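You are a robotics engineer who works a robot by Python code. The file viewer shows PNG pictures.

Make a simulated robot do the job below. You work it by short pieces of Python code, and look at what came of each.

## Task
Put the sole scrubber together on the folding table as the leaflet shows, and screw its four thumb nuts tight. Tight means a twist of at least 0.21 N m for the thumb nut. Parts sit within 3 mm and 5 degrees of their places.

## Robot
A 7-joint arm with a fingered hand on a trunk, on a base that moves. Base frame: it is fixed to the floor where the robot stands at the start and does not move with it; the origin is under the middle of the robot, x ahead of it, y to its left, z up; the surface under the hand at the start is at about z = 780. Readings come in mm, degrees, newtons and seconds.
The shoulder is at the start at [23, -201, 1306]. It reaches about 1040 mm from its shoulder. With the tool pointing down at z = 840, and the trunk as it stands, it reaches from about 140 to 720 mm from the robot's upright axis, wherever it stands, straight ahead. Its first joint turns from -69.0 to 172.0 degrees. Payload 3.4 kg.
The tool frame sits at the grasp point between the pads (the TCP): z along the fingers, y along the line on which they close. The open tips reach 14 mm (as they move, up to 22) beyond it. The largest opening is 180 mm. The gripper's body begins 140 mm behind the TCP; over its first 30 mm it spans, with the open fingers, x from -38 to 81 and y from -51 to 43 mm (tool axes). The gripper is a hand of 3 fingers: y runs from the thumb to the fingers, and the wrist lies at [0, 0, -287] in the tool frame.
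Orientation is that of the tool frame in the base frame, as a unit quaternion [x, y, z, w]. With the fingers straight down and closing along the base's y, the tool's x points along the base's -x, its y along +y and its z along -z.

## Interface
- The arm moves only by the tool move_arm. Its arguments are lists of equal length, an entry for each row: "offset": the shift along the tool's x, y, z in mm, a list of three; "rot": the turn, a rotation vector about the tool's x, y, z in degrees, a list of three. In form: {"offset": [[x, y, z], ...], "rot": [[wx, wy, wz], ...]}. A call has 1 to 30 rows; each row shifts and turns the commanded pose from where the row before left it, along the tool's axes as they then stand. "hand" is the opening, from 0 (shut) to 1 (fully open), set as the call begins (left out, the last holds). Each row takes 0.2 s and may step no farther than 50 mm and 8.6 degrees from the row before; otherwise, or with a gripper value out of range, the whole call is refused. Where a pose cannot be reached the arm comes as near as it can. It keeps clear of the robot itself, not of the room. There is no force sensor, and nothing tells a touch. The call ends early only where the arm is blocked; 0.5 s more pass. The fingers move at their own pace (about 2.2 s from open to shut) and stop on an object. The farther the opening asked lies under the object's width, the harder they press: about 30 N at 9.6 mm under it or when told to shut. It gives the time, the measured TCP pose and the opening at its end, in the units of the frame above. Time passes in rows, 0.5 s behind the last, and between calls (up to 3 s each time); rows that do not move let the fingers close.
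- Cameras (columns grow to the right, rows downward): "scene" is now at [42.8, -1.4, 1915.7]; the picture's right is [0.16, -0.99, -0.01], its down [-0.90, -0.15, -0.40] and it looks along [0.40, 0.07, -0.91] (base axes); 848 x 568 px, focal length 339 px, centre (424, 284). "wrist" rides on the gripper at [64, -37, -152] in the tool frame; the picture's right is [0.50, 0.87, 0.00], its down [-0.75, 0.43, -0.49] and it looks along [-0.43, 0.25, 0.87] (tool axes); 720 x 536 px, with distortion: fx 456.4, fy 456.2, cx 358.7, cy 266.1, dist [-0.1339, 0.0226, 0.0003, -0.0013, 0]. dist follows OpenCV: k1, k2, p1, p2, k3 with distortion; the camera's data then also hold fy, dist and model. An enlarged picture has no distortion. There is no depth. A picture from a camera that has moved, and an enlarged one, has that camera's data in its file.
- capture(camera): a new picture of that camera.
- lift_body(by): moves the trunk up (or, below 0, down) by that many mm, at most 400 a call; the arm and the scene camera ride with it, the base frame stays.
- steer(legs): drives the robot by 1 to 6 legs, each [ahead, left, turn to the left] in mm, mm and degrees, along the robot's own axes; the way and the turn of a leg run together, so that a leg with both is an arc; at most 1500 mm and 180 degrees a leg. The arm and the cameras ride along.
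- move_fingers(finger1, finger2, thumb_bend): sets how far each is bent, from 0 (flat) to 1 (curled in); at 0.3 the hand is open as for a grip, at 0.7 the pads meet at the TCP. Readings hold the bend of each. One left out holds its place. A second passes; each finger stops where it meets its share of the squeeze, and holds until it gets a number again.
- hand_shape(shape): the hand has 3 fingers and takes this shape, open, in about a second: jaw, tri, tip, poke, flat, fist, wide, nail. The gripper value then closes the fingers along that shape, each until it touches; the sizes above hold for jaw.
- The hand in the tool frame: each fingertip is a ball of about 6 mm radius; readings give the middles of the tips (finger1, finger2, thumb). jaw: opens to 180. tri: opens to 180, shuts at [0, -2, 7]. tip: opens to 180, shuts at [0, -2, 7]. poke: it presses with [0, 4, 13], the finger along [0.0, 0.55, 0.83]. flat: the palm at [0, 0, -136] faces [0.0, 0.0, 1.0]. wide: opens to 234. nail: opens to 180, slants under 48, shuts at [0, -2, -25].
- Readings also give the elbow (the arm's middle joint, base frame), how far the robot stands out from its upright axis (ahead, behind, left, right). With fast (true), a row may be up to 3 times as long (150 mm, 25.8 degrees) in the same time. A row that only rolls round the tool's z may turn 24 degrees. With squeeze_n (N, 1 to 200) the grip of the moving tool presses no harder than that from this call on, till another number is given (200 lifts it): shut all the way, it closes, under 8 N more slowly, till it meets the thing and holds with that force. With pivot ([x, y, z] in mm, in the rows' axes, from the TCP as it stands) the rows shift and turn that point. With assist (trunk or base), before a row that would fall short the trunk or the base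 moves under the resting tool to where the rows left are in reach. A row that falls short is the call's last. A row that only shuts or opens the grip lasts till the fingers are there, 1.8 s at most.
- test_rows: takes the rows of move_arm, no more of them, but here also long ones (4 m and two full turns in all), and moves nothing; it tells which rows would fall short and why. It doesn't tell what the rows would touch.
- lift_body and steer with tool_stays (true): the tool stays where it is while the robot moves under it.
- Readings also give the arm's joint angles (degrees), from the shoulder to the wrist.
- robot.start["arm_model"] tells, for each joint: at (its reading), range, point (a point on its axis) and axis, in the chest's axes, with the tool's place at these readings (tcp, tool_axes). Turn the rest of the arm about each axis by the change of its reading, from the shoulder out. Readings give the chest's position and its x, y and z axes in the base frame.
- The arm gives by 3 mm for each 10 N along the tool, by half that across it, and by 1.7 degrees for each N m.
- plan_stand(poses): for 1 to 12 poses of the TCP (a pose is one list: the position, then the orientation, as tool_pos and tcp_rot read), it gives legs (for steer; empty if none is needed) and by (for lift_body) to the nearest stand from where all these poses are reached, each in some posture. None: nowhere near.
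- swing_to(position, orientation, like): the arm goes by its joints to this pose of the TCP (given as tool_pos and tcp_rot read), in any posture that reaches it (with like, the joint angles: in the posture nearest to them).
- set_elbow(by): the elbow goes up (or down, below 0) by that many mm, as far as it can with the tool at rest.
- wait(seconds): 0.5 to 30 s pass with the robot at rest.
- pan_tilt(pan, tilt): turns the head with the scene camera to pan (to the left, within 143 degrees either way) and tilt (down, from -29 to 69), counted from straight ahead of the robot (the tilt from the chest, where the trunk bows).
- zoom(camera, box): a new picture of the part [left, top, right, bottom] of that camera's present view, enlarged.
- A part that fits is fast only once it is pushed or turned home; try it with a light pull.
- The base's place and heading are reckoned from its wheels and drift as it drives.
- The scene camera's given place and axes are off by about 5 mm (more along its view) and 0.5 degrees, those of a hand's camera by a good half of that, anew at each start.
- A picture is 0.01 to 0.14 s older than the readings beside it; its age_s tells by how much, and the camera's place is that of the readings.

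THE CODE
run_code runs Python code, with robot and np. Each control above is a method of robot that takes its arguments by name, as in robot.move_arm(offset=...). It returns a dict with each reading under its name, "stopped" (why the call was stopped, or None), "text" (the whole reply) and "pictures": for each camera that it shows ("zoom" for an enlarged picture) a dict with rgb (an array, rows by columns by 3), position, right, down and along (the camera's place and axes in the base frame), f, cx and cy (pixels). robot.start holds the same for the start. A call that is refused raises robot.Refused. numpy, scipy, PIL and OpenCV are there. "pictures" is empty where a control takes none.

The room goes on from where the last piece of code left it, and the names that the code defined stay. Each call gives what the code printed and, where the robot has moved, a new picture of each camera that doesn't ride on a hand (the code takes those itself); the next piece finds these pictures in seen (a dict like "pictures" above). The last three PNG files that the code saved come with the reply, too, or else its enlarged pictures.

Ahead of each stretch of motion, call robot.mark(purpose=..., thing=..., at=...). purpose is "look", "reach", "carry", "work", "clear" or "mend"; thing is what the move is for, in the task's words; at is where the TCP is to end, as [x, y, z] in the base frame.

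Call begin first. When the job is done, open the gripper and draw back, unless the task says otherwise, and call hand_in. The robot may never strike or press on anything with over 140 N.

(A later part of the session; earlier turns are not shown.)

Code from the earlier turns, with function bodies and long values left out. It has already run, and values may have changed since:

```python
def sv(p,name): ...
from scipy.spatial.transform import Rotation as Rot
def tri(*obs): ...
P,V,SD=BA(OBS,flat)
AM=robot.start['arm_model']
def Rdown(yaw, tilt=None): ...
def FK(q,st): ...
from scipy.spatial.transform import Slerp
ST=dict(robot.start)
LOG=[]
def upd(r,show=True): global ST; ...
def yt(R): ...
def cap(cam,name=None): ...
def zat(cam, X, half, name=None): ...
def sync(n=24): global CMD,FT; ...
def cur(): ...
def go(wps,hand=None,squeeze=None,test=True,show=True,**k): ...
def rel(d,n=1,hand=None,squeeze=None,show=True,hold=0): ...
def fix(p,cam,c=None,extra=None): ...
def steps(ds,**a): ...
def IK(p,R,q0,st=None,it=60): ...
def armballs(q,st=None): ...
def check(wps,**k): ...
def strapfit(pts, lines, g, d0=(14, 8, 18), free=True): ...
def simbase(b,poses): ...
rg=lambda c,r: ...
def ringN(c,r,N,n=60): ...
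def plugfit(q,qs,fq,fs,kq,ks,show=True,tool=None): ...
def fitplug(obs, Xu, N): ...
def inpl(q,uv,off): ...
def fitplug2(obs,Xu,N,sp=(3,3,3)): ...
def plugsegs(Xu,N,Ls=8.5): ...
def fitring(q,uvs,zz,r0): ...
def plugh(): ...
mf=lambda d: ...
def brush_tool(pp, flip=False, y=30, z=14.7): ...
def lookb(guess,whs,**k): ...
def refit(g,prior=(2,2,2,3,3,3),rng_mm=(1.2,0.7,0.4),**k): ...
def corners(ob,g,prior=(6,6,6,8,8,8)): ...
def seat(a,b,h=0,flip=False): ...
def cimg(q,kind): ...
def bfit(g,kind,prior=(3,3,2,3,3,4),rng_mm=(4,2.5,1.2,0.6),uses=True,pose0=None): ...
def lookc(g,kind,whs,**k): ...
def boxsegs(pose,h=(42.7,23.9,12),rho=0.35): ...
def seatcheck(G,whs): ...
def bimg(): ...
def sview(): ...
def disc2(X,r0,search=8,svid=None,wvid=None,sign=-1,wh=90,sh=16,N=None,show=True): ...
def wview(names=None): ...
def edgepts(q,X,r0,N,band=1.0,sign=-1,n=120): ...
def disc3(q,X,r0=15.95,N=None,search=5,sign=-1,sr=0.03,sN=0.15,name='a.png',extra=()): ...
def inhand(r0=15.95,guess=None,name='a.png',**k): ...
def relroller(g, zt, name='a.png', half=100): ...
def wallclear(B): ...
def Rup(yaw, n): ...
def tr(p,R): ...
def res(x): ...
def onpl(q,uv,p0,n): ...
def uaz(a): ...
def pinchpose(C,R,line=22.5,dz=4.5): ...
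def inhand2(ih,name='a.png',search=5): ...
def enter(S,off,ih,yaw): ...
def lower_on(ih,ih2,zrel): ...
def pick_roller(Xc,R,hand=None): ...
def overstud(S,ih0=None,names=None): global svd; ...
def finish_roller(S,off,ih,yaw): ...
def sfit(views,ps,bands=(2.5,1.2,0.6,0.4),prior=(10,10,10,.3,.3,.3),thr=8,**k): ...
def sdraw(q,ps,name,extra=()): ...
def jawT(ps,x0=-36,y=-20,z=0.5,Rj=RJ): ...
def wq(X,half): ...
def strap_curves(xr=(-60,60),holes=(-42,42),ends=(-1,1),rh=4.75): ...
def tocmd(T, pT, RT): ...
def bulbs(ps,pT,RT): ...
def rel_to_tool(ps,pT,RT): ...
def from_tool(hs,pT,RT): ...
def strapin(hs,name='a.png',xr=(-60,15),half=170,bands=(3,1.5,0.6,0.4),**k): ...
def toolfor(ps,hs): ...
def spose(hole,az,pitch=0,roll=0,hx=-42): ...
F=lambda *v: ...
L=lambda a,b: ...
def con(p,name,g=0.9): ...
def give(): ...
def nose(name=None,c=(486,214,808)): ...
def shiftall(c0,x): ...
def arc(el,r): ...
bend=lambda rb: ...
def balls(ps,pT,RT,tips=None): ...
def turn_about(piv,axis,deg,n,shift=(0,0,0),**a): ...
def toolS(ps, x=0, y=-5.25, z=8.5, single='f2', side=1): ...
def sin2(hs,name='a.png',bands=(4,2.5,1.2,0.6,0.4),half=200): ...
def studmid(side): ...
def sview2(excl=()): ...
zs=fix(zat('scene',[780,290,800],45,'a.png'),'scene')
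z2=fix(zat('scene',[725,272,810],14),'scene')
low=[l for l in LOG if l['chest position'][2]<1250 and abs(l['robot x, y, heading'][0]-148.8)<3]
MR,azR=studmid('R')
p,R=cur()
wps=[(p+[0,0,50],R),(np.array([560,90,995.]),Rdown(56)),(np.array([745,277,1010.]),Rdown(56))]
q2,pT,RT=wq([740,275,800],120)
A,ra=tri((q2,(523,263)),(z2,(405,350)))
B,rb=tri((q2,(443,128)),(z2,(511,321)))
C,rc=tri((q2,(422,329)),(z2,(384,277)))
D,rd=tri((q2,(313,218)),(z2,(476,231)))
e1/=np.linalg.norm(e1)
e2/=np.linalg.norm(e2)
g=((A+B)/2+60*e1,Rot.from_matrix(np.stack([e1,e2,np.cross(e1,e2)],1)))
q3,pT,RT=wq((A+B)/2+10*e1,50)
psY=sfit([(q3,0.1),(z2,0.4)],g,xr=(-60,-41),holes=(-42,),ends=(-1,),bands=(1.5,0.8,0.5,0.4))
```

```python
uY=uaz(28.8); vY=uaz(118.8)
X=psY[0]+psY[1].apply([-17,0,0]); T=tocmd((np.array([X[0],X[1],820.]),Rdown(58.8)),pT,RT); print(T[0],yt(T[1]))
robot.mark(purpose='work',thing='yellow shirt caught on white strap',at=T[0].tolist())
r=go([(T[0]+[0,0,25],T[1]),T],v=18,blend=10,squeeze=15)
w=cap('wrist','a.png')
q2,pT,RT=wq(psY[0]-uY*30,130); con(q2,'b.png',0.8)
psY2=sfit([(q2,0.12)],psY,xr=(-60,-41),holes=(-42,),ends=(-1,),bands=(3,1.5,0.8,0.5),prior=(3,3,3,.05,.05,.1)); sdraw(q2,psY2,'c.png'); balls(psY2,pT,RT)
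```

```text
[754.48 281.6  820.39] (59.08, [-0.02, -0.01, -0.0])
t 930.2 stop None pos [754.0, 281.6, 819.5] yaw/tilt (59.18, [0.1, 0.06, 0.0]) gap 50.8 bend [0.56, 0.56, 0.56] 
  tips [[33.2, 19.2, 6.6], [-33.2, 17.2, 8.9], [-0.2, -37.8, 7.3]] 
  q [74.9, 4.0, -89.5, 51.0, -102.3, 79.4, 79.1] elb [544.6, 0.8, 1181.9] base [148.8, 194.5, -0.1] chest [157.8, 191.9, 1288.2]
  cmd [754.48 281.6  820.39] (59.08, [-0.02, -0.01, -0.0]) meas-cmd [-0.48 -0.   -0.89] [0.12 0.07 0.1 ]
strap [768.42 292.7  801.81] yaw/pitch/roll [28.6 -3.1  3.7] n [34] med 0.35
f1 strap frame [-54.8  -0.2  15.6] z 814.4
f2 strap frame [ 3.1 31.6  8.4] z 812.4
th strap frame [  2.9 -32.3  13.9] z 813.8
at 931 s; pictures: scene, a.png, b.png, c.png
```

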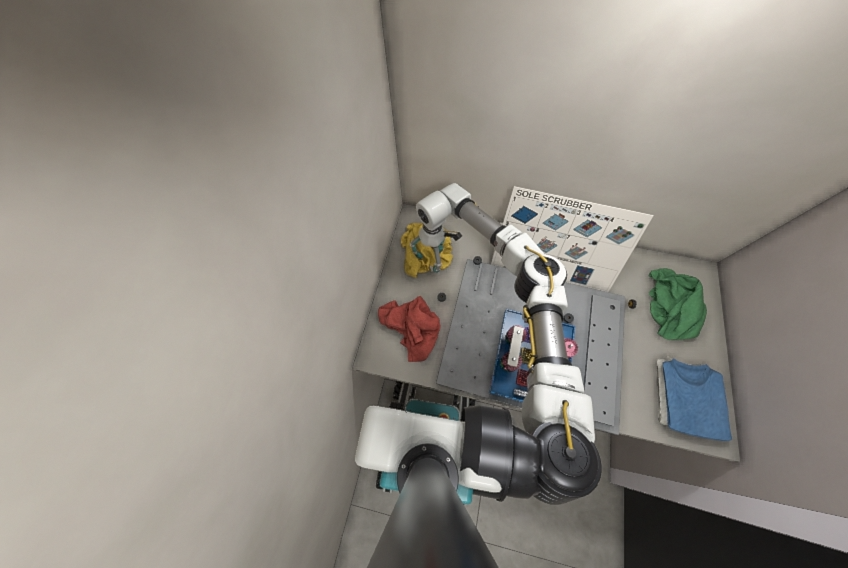

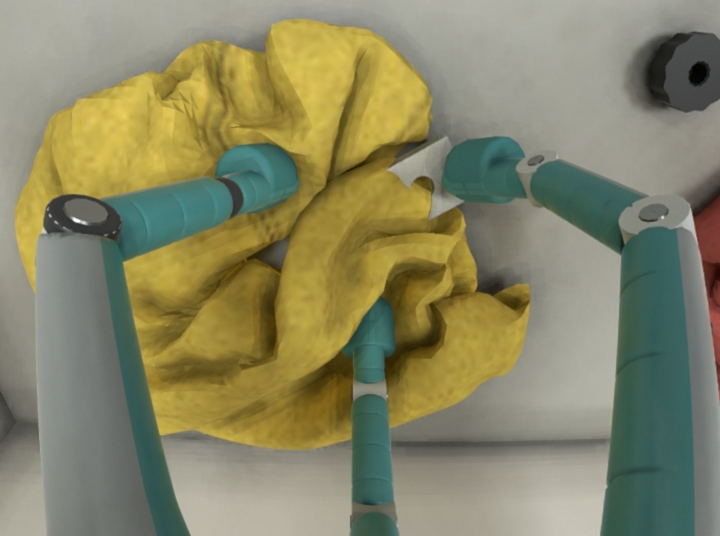

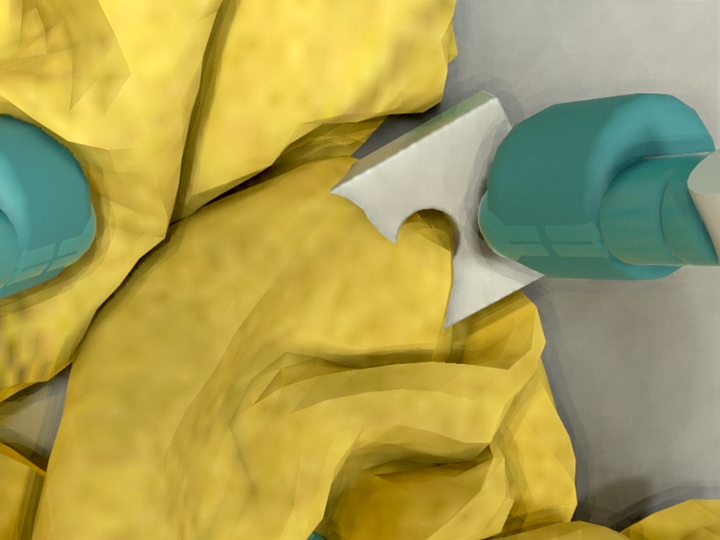

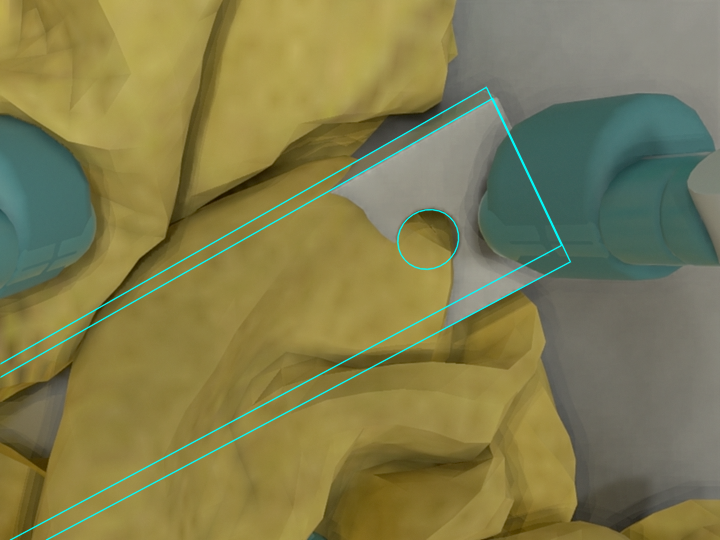

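```python
r=rel([0,0,-2.5],1,show=False)
r=upd(robot.move_fingers(finger2=0.72,thumb_bend=0.72))
w=cap('wrist','a.png')
q2,pT,RT=wq(psY[0]-uY*30,130); con(q2,'b.png',0.8)
```

```text
t 936.4 stop None pos [753.4, 281.6, 818.3] yaw/tilt (59.18, [0.1, 0.06, 0.0]) gap 27.9 bend [0.56, 0.7, 0.69] 
  tips [[33.2, 19.2, 6.6], [-5.3, 3.2, 4.5], [0.3, -7.9, 7.1]] 
  q [74.7, 4.0, -89.6, 50.7, -102.4, 79.1, 79.0] elb [542.7, -0.2, 1179.1] base [148.8, 194.5, -0.1] chest [157.9, 191.9, 1288.2]
at 937 s; pictures: scene, a.png, b.png
```

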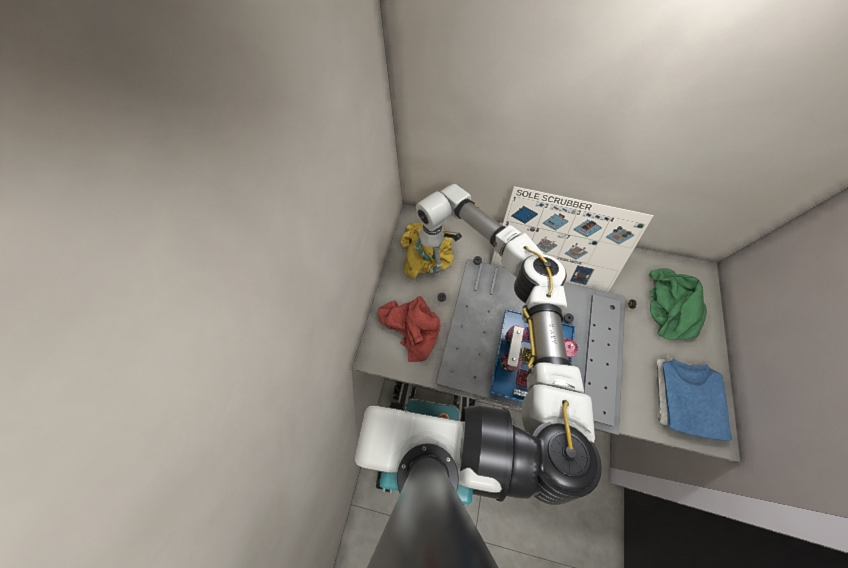

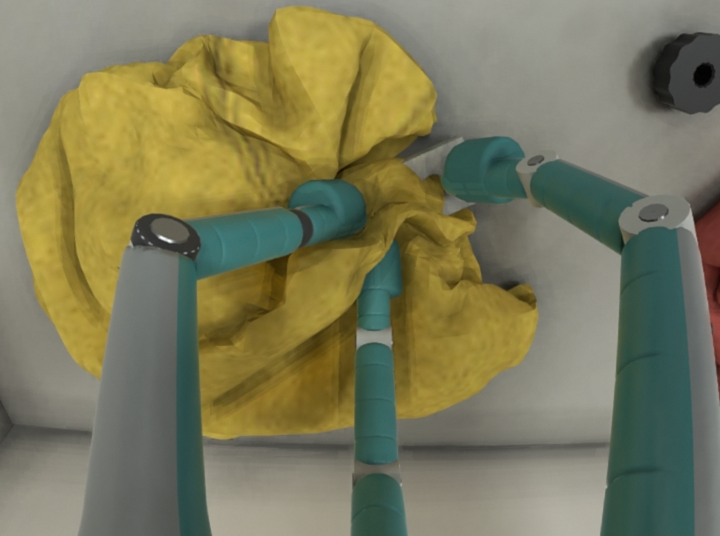

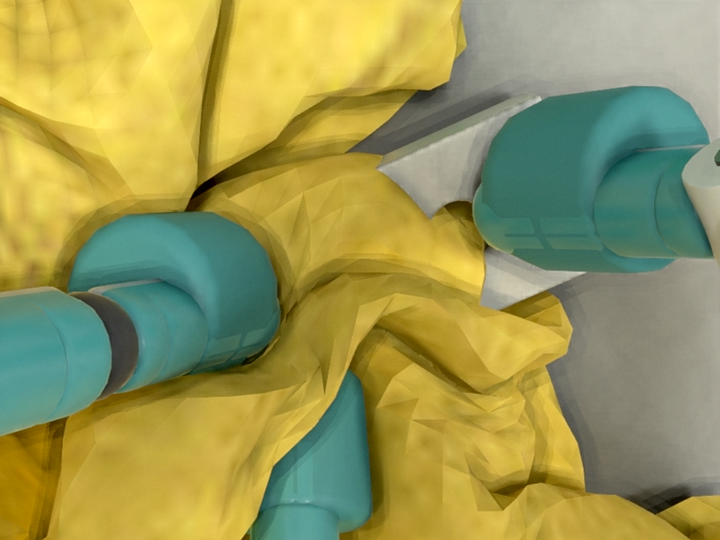

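```python
r=steps([[0,0,4],[0,0,6],[0,0,6],[0,0,4]])
w=cap('wrist','a.png')
q2,pT,RT=wq(psY[0]-uY*35,130); con(q2,'b.png',0.8)
z=zat('scene',[750,280,810],30); con(z,'c.png',0.8)
```

```text
t 938.2 stop None pos [754.9, 281.7, 837.6] yaw/tilt (59.18, [0.1, 0.06, 0.0]) gap 27.0 bend [0.56, 0.7, 0.7] 
  tips [[33.2, 19.2, 6.6], [-4.8, 4.7, 6.6], [-0.2, -6.9, 7.3]] 
  q [76.2, 4.6, -89.1, 52.3, -101.7, 80.7, 79.7] elb [547.4, -3.6, 1192.1] base [148.8, 194.5, -0.1] chest [157.9, 191.9, 1288.2]
  cmd [754.48 281.6  837.89] (59.08, [-0.02, -0.01, -0.0]) meas-cmd [ 0.42  0.1  -0.29] [0.12 0.07 0.1 ]
at 938 s; pictures: scene, a.png, b.png, c.png
```

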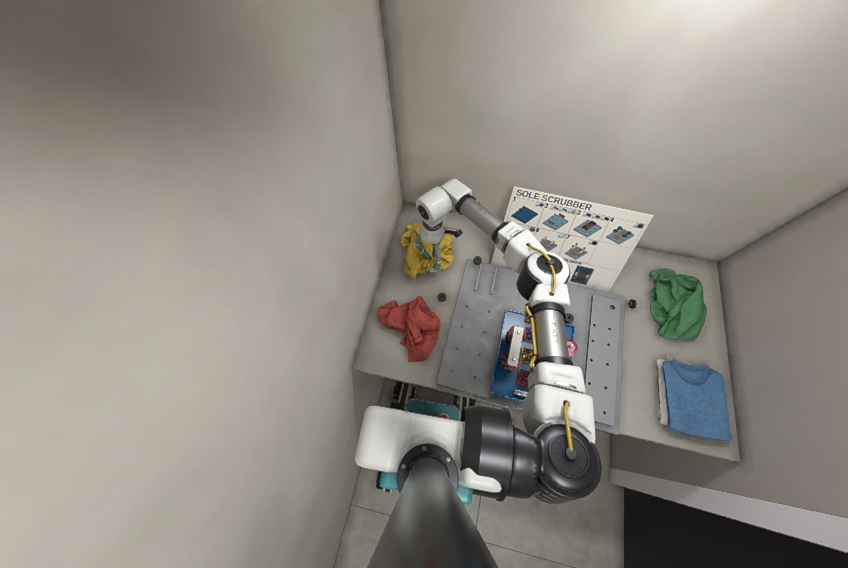

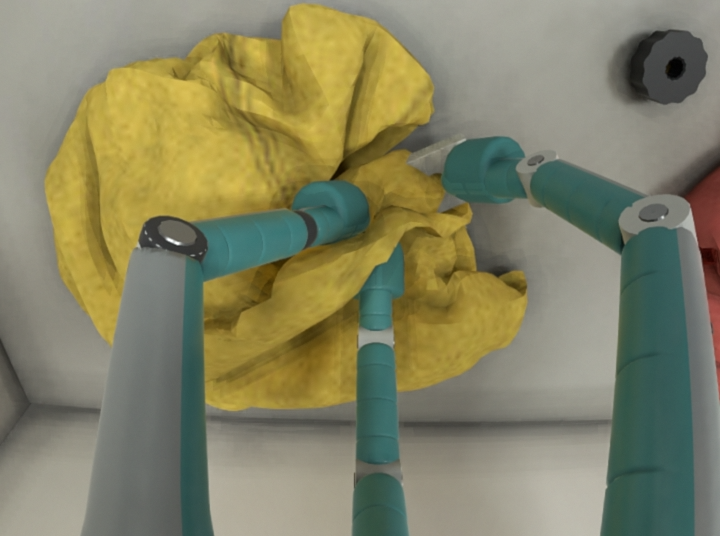

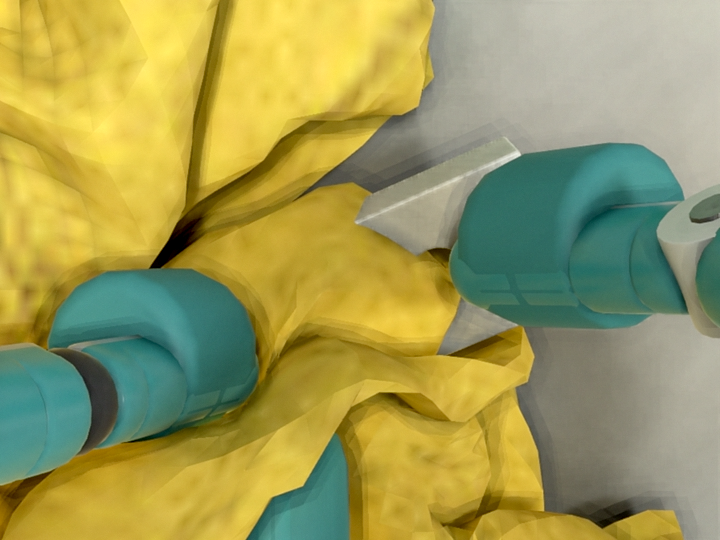

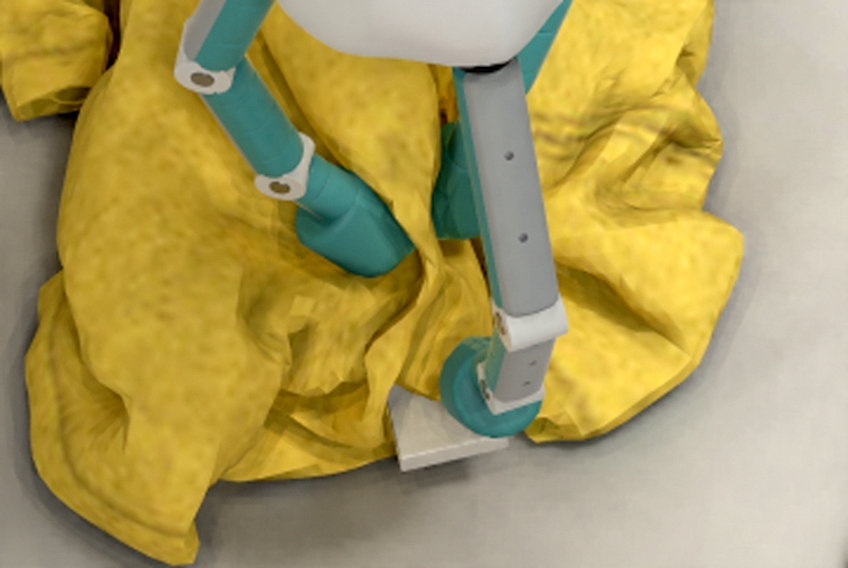

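```python
zs3=fix(z,'scene')
g=(psY2[0]-uY*7+[0,0,15],psY2[1])
pts=[(q2,lambda d:np.array([-60,-14,0.]),(521,152),2),(zs3,lambda d:np.array([-60,14,0.]),(399,456),2),(zs3,lambda d:np.array([-60,14,-8.]),(403,470),2),(zs3,lambda d:np.array([-60,-14,-8.]),(507,447),3),(q2,lambda d:np.array([-60,-14,-8.]),(511,137),2)]
lines=[(q2,lambda d:(np.array([-60,-14,0.]),np.array([60,-14,0.])),(358,224),2),(zs3,lambda d:(np.array([-60,14,0.]),np.array([60,14,0.])),(390,412),2),(zs3,lambda d:(np.array([-60,14,0.]),np.array([-60,-14,0.])),(478,441),2)]
psY3=strapfit(pts,lines,g,free=False); print(psY3[0],psY3[1].as_euler('ZYX',degrees=True))
sdraw(q2,psY3,'a.png'); sdraw(zs3,psY3,'b.png'); balls(psY3,pT,RT)
for x in (-60,-42,0,42,60): print(x,psY3[0]+psY3[1].apply([x,0,0]))
```

```text
res [ 0.3 -1.   0.   0.1 -1.6  0.  -0.4 -1.4  0.  -0.7 -0.1  2.1  2.4  0.   0.   0. ] d [14.  8. 18.]
[762.87 290.93 805.83] [24.47  1.27 -1.49]
f1 strap frame [-49.5  -7.7  23.2] z 830.3
f2 strap frame [-10.    2.   24.5] z 830.4
th strap frame [ -7.2 -10.1  23.5] z 829.7
-60 [708.28 266.08 807.16]
-42 [724.65 273.53 806.76]
0 [762.87 290.93 805.83]
42 [801.09 308.32 804.9 ]
60 [817.47 315.78 804.5 ]
at 938 s; pictures: a.png, b.png
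```

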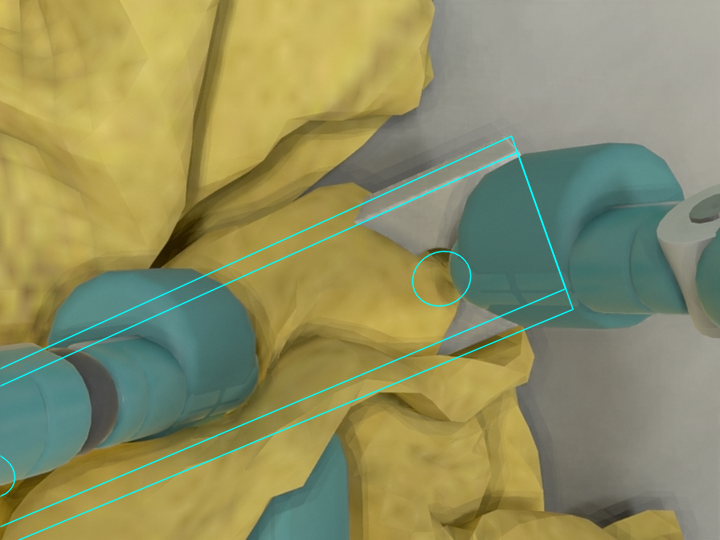

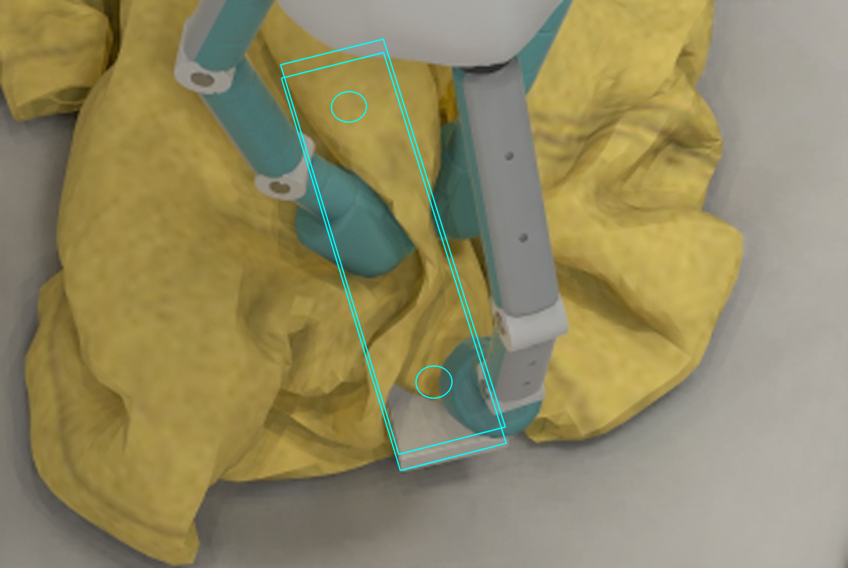

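```python
r=steps([[0,0,5],[0,0,8],[0,0,8],[0,0,8],[0,0,4]])
w=cap('wrist','a.png')
q2,pT,RT=wq(psY3[0]-uY*35+[0,0,10],130); con(q2,'b.png',0.8)
z=zat('scene',[750,280,820],30); con(z,'c.png',0.8)
```

```text
t 939.9 stop None pos [755.1, 279.7, 871.0] yaw/tilt (59.18, [0.1, 0.06, 0.0]) gap 27.0 bend [0.56, 0.7, 0.7] 
  tips [[33.2, 19.2, 6.6], [-4.8, 4.7, 6.6], [-0.2, -6.9, 7.3]] 
  q [78.6, 5.5, -88.2, 54.7, -100.6, 83.3, 80.8] elb [550.0, -11.2, 1207.2] base [148.8, 194.5, -0.1] chest [158.0, 191.9, 1288.2]
  cmd [754.48 281.6  870.89] (59.08, [-0.02, -0.01, -0.0]) meas-cmd [ 0.62 -1.9   0.11] [0.12 0.07 0.1 ]
at 940 s; pictures: scene, a.png, b.png, c.png
```

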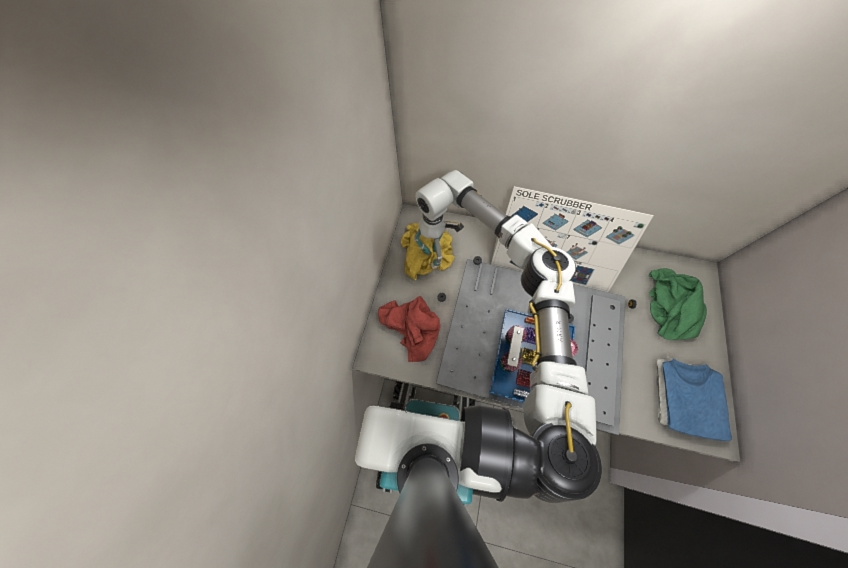

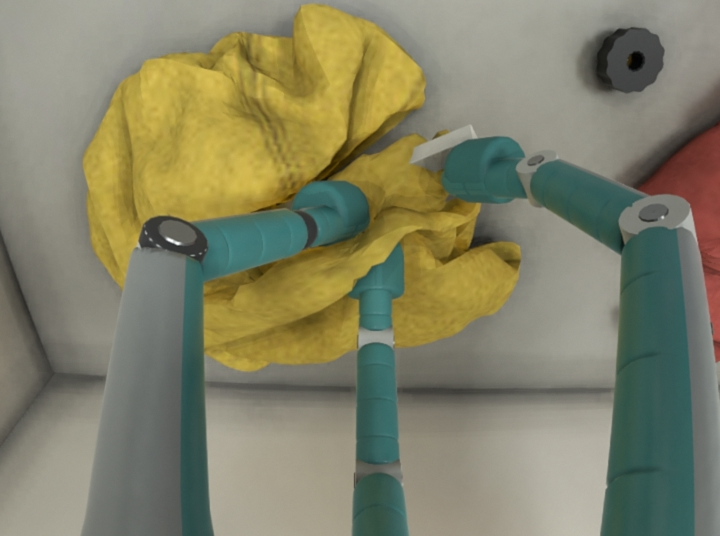

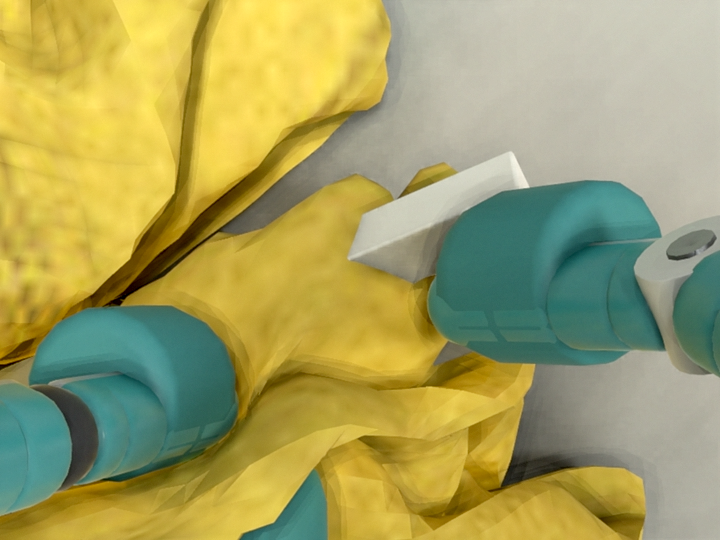

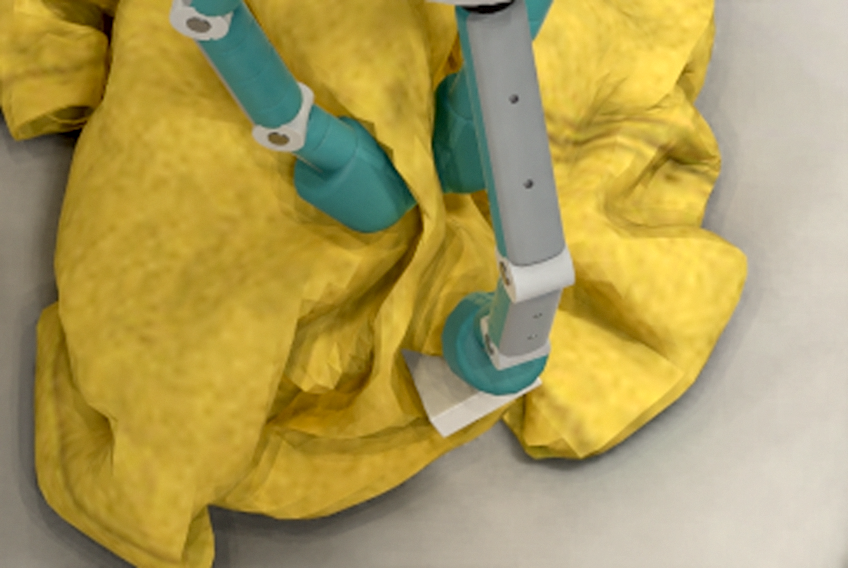

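```python
zs3=fix(z,'scene')
g=(psY3[0]+[0,0,15],psY3[1]*Rot.from_euler('YX',[20,-15],degrees=True))
c_=lambda *a:(lambda d:np.array(a,float))
l_=lambda a,b:(lambda d:(np.array(a,float),np.array(b,float)))
pts=[(zs3,c_(-60,14,0),(432,419),2),(zs3,c_(-60,14,-8),(445,436),2),(zs3,c_(-60,-14,-8),(541,382),2),(q2,c_(-60,-14,-8),(512,151),2)]
lines=[(q2,l_((-60,-14,0),(60,-14,0)),(349,259),2),(q2,l_((-60,-14,0),(60,-14,0)),(460,213),3),(q2,l_((-60,-14,-8),(60,-14,-8)),(364,214),2),(q2,l_((-60,-14,0),(-60,-14,-8)),(528,186),2),(zs3,l_((-60,14,0),(60,14,0)),(404,351),3),(zs3,l_((-60,14,0),(-60,-14,0)),(480,392),3)]
psY4=strapfit(pts,lines,g,free=False); print(psY4[0],psY4[1].as_euler('ZYX',degrees=True))
sdraw(q2,psY4,'a.png'); sdraw(zs3,psY4,'b.png'); balls(psY4,pT,RT)
for x in (-60,-42,0,42,60): print(x,psY4[0]+psY4[1].apply([x,0,0]))
q3,_,_=wq(psY4[0]+psY4[1].apply([-42,0,0]),50); con(q3,'c.png',0.7)
```

```text
res [-0.8  0.8 -0.5 -0.8  0.8 -0.2  0.9 -0.7  0.3  0.1 -0.   1.5 -0.4 -0.6  0.   0.   0. ] d [14.  8. 18.]
[760.31 284.87 839.64] [ 25.56   9.6  -23.91]
f1 strap frame [-48.8  -9.4  14.1] z 864.2
f2 strap frame [-9.7 -4.  23.8] z 864.3
th strap frame [ -7.1 -15.   18.6] z 863.6
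-60 [706.94 259.35 849.64]
-42 [722.95 267.01 846.64]
0 [760.31 284.87 839.64]
42 [797.67 302.74 832.63]
60 [813.68 310.39 829.63]
at 940 s; pictures: a.png, b.png, c.png
```

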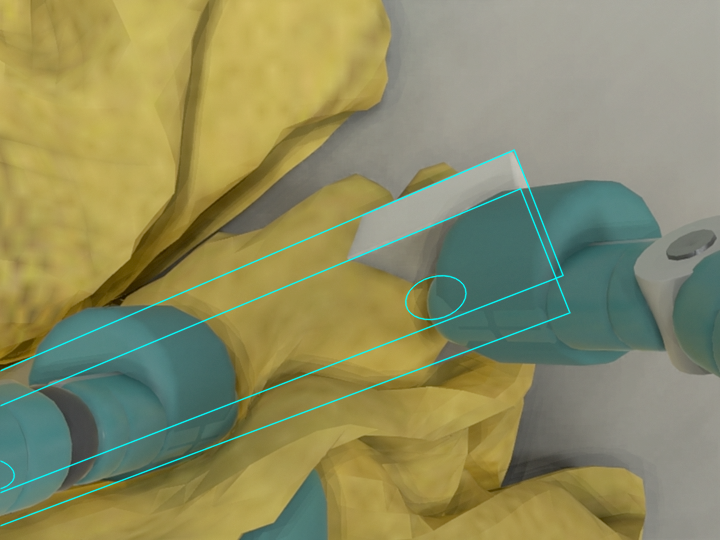

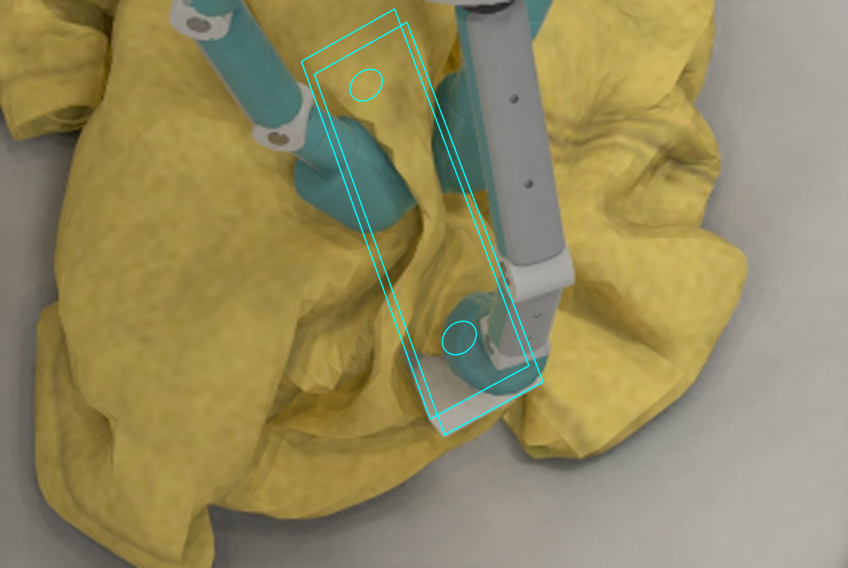

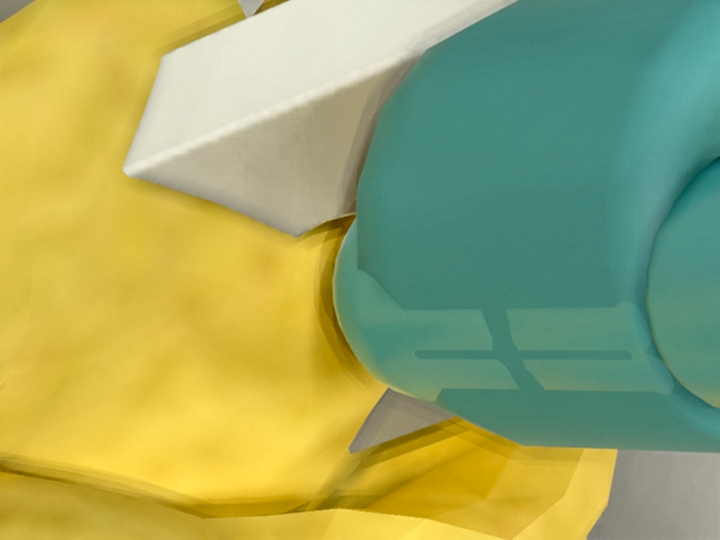

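```python
robot.mark(purpose='mend',thing='yellow shirt caught on white strap',at=[754.5,281.6,826])
r=steps([[0,0,-8],[0,0,-12],[0,0,-12],[0,0,-9],[0,0,-4]])
r=upd(robot.move_fingers(finger2=0.57,thumb_bend=0.57))
w=cap('wrist','a.png')
q2,pT,RT=wq(psY3[0]-uY*35,130); con(q2,'b.png',0.8)
z=zat('scene',[750,280,810],30); con(z,'c.png',0.8)
```

```text
t 941.6 stop None pos [756.1, 282.8, 825.6] yaw/tilt (59.18, [0.04, 0.16, 0.0]) gap 27.0 bend [0.56, 0.7, 0.7] 
  tips [[33.2, 19.2, 6.6], [-4.8, 4.7, 6.6], [-0.2, -6.9, 7.3]] 
  q [75.3, 4.0, -89.4, 50.7, -102.0, 79.7, 78.9] elb [543.6, -1.4, 1184.4] base [148.8, 194.5, -0.1] chest [157.9, 191.9, 1288.2]
  cmd [754.48 281.6  825.89] (59.08, [-0.02, -0.01, -0.0]) meas-cmd [ 1.62  1.2  -0.29] [0.07 0.17 0.1 ]
t 943.1 stop None pos [756.1, 283.0, 825.6] yaw/tilt (59.18, [0.1, 0.06, 0.0]) gap 50.0 bend [0.56, 0.56, 0.57] 
  tips [[33.2, 19.2, 6.6], [-32.3, 19.3, 7.6], [-0.1, -37.1, 6.7]] 
  q [75.3, 4.0, -89.4, 50.8, -102.0, 79.7, 79.0] elb [543.6, -1.4, 1184.4] base [148.8, 194.5, -0.1] chest [157.9, 191.9, 1288.2]
at 943 s; pictures: scene, a.png, b.png, c.png
```

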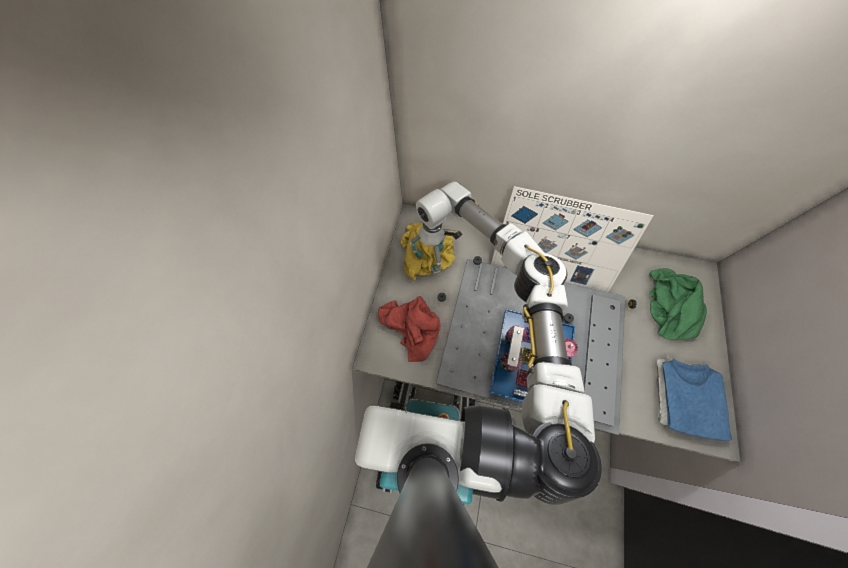

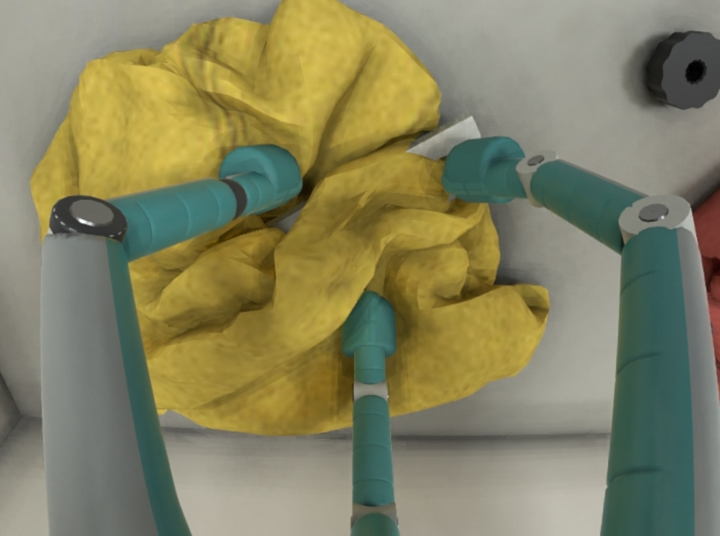

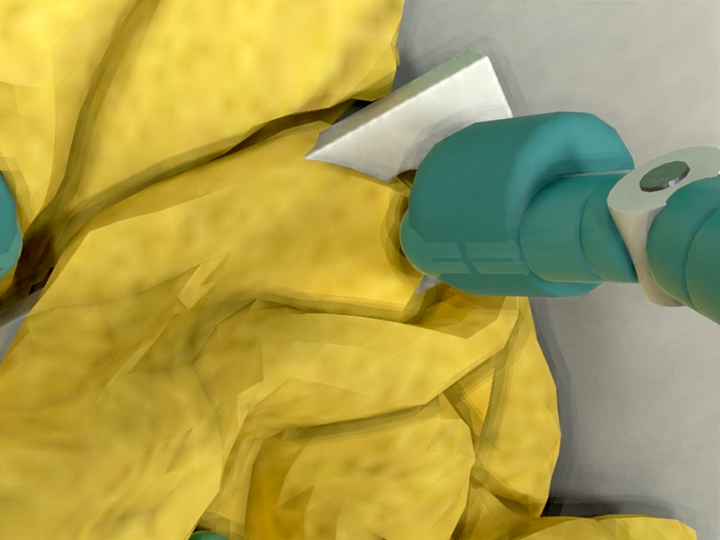

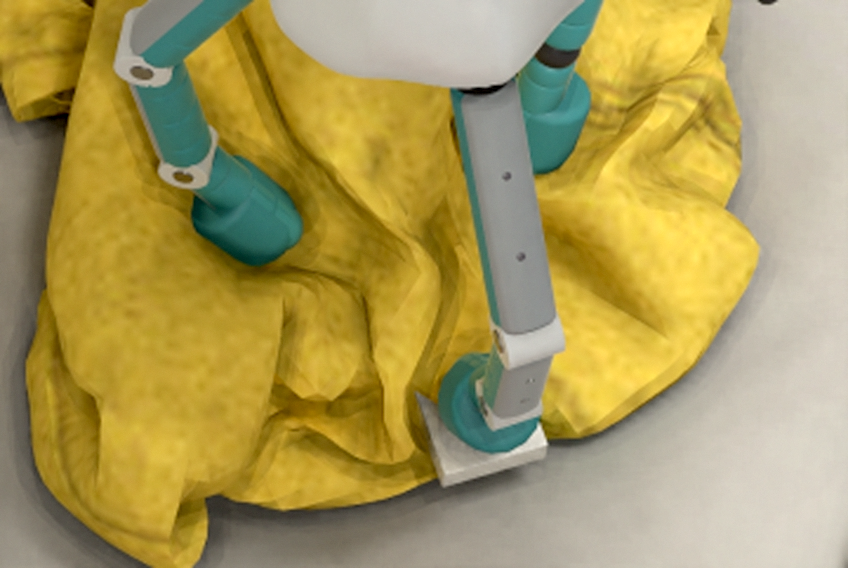

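```python
p,R=cur()
robot.mark(purpose='reach',thing='white strap',at=[708,255,803])
r=go([(p+[-3,-2,26],R),(np.array([709,256,846.]),R)],v=22,blend=12)
w=cap('wrist','c.png')
q2,pT,RT=wq([722,262,800],70)
z=fix(zat('scene',[722,262,800],14),'scene')
sv(q2,'a.png'); sv(z,'b.png')
```

```text
t 945.0 stop None pos [709.1, 257.2, 845.8] yaw/tilt (59.18, [0.16, -0.04, 0.0]) gap 50.9 bend [0.56, 0.56, 0.56] 
  tips [[33.2, 19.2, 6.6], [-32.9, 18.8, 6.6], [0.5, -37.9, 7.0]] 
  q [76.4, 12.3, -90.0, 68.3, -102.3, 81.8, 88.0] elb [544.2, -55.1, 1191.9] base [148.8, 194.5, -0.1] chest [157.7, 191.5, 1288.2]
  cmd [709. 256. 846.] (59.08, [-0.02, -0.01, -0.0]) meas-cmd [ 0.1  1.2 -0.2] [ 0.18 -0.03  0.1 ]
at 945 s; pictures: scene, c.png, a.png, b.png
```

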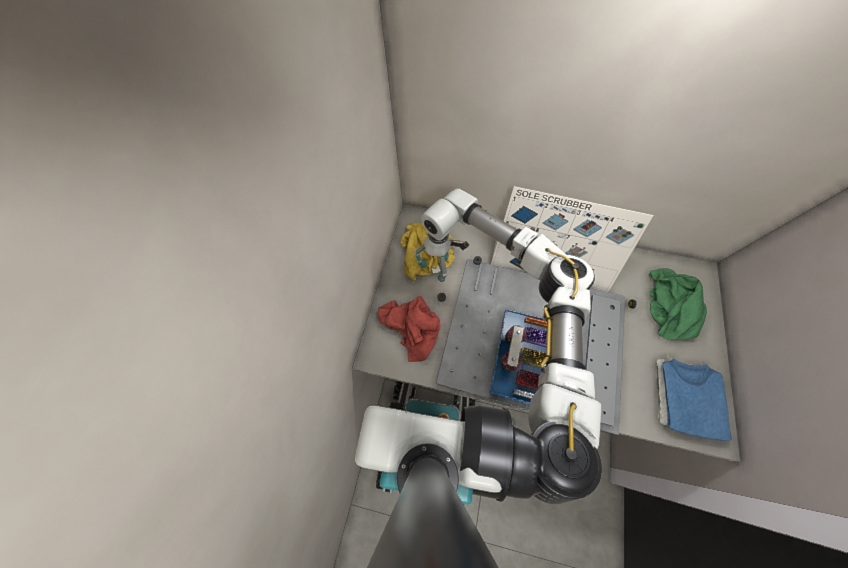

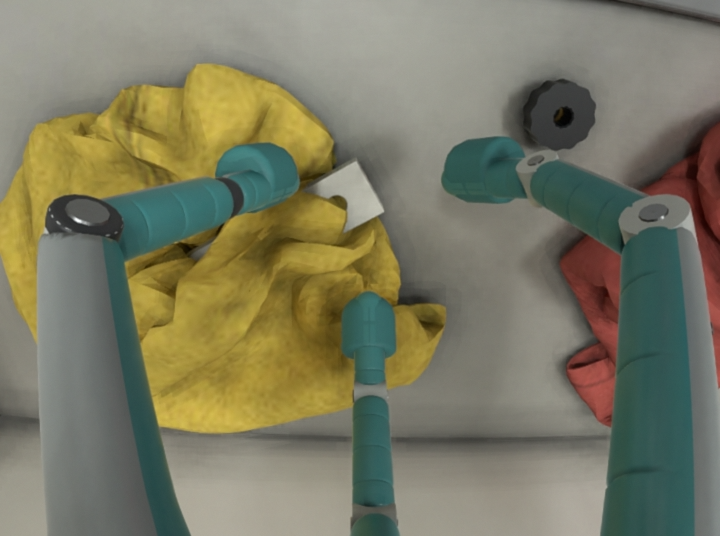

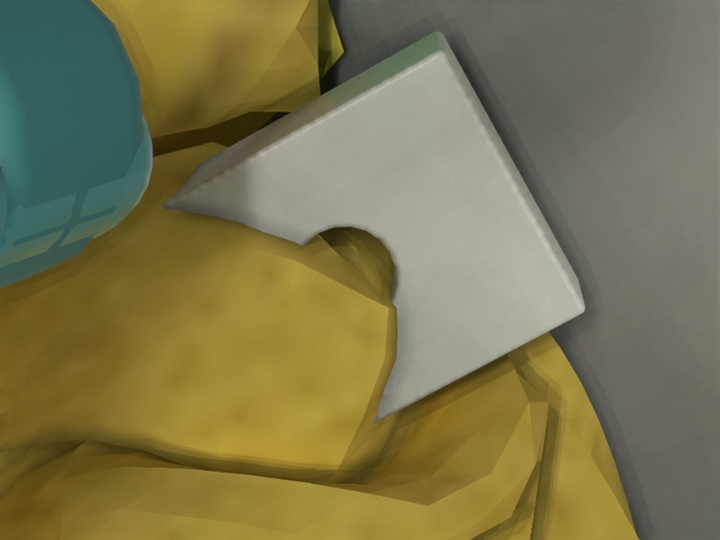

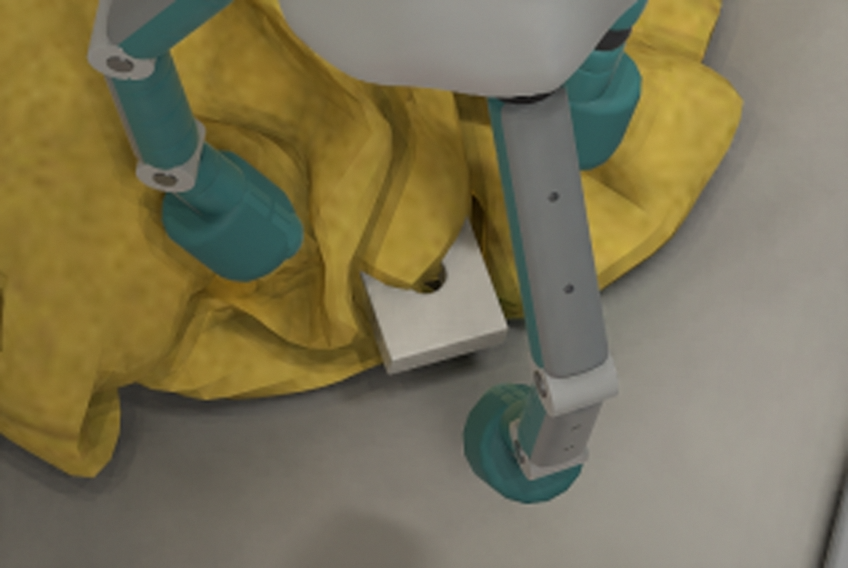

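```python
A,ra=tri((q2,(584,311)),(z,(386,363))); B,rb=tri((q2,(444,50)),(z,(507,328))); print(A,ra,B,rb,np.linalg.norm(A-B))
e2=(A-B)/np.linalg.norm(A-B); e1=np.cross(e2,[0,0,1]); e1/=np.linalg.norm(e1)
g=((A+B)/2+60*e1,Rot.from_matrix(np.stack([e1,e2,np.cross(e1,e2)],1)))
psY5=sfit([(q2,0.1),(z,0.4)],g,xr=(-60,-41),holes=(-42,),ends=(-1,),bands=(2,1.2,0.8,0.5,0.4))
sdraw(q2,psY5,'a.png'); sdraw(z,psY5,'b.png'); q3,_,_=wq(psY5[0],170); sdraw(q3,psY5,'c.png'); balls(psY5,pT,RT)
for x in (-60,-42,0,42,60): print(x,psY5[0]+psY5[1].apply([x,0,0]))
```

```text
[701.52 267.1  798.8 ] [0.43, 0.43] [714.09 241.57 799.88] [0.37, 0.37] 28.477332658996705
strap [760.4  281.81 800.7 ] yaw/pitch/roll [28.4  0.4  1.1] n [44, 15] med 0.32
f1 strap frame [-95.6   2.5  37.7] z 839.1
f2 strap frame [-38.6  35.9  37.7] z 839.4
th strap frame [-38.2 -29.9  38.3] z 838.8
-60 [707.64 253.24 801.13]
-42 [723.47 261.81 801.  ]
0 [760.4  281.81 800.7 ]
42 [797.33 301.81 800.4 ]
60 [813.16 310.38 800.27]
at 945 s; pictures: a.png, b.png, c.png
```

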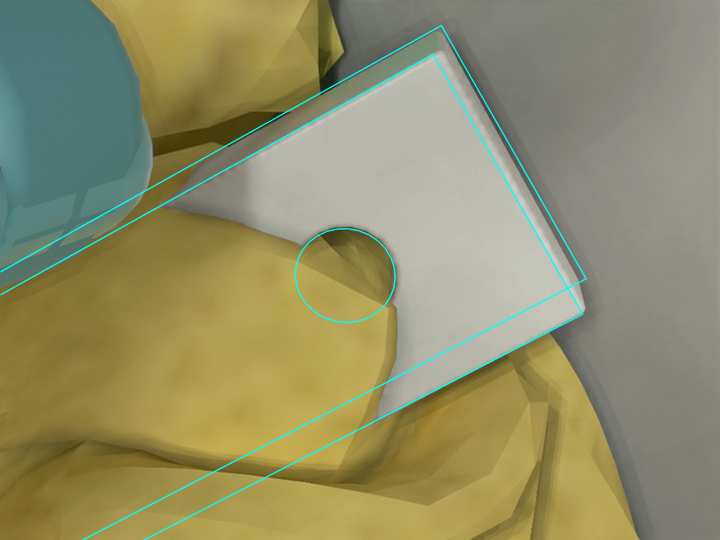

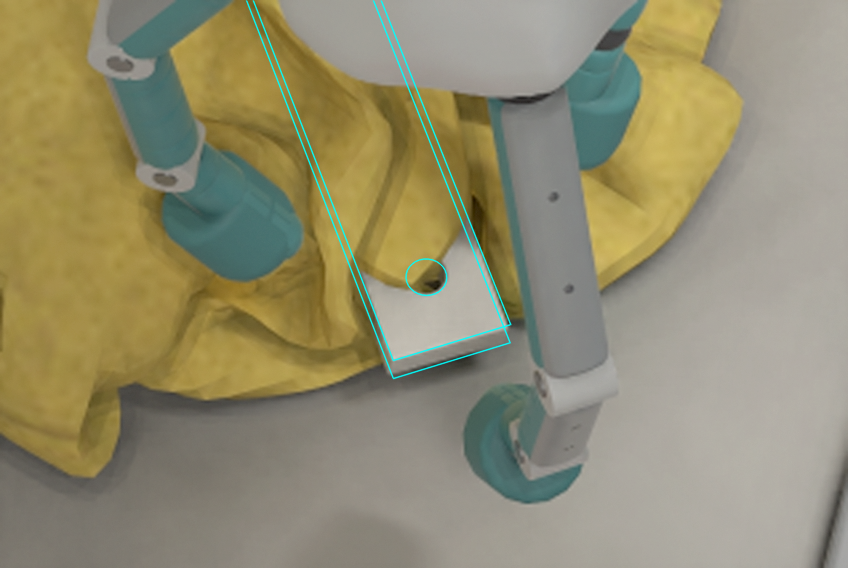

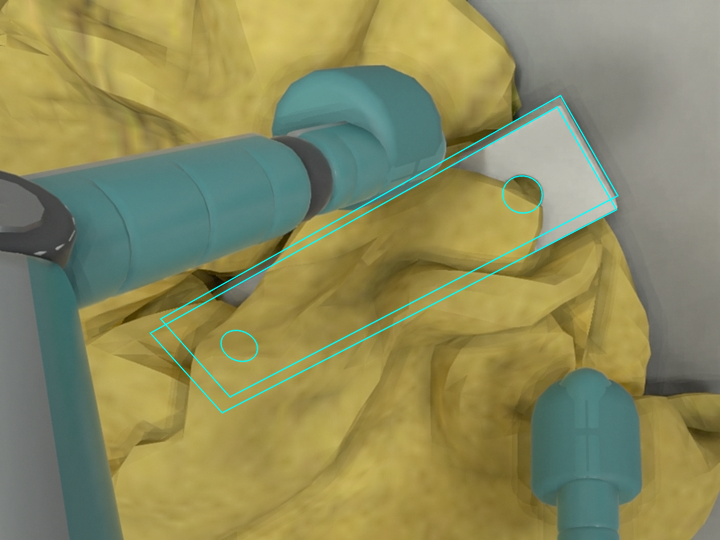

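```python
uY=uaz(28.4); vY=uaz(118.4)
r=upd(robot.move_fingers(finger1=0.62,finger2=0.6,thumb_bend=0.6),False)
def TY_(x,z,y=0): 
    X=psY5[0]+uY*x+vY*y; return tocmd((np.array([X[0],X[1],z]),Rdown(58.4)),pT,RT)
r=go([TY_(-74,822),TY_(-72,809),TY_(-63.5,804)],v=12,blend=5)
w=cap('wrist','a.png')
q2,pT,RT=wq(psY5[0]-uY*48,90)
psY6=sfit([(q2,0.1)],psY5,xr=(-60,-41),holes=(-42,),ends=(-1,),bands=(4,2,1.2,0.8,0.5),prior=(4,4,3,.05,.05,.1))
sdraw(q2,psY6,'b.png'); balls(psY6,pT,RT); z=zat('scene',[722,262,800],18,'c.png')
```

```text
t 947.6 stop None pos [705.1, 250.8, 804.9] yaw/tilt (58.41, [-0.21, 0.14, 0.0]) gap 32.0 bend [0.62, 0.6, 0.6] 
  tips [[21.6, 13.1, 7.1], [-24.8, 14.7, 6.7], [0.8, -28.3, 6.9]] 
  q [73.3, 12.0, -91.4, 66.4, -104.3, 78.8, 88.0] elb [537.6, -54.2, 1171.0] base [148.8, 194.5, -0.1] chest [157.7, 191.5, 1288.2]
  cmd [704.29 250.95 804.18] (58.28, [-0.27, 0.04, 0.0]) meas-cmd [ 0.81 -0.15  0.72] [0.06 0.11 0.13]
strap [759.77 275.86 818.21] yaw/pitch/roll [26.2 -6.5 -6.5] n [46] med 0.34
f1 strap frame [-87.3   4.9 -10.4] z 797.5
f2 strap frame [-49.1  31.3 -11.4] z 797.9
th strap frame [-47.9 -18.4 -17.4] z 797.7
at 948 s; pictures: scene, a.png, b.png, c.png
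```

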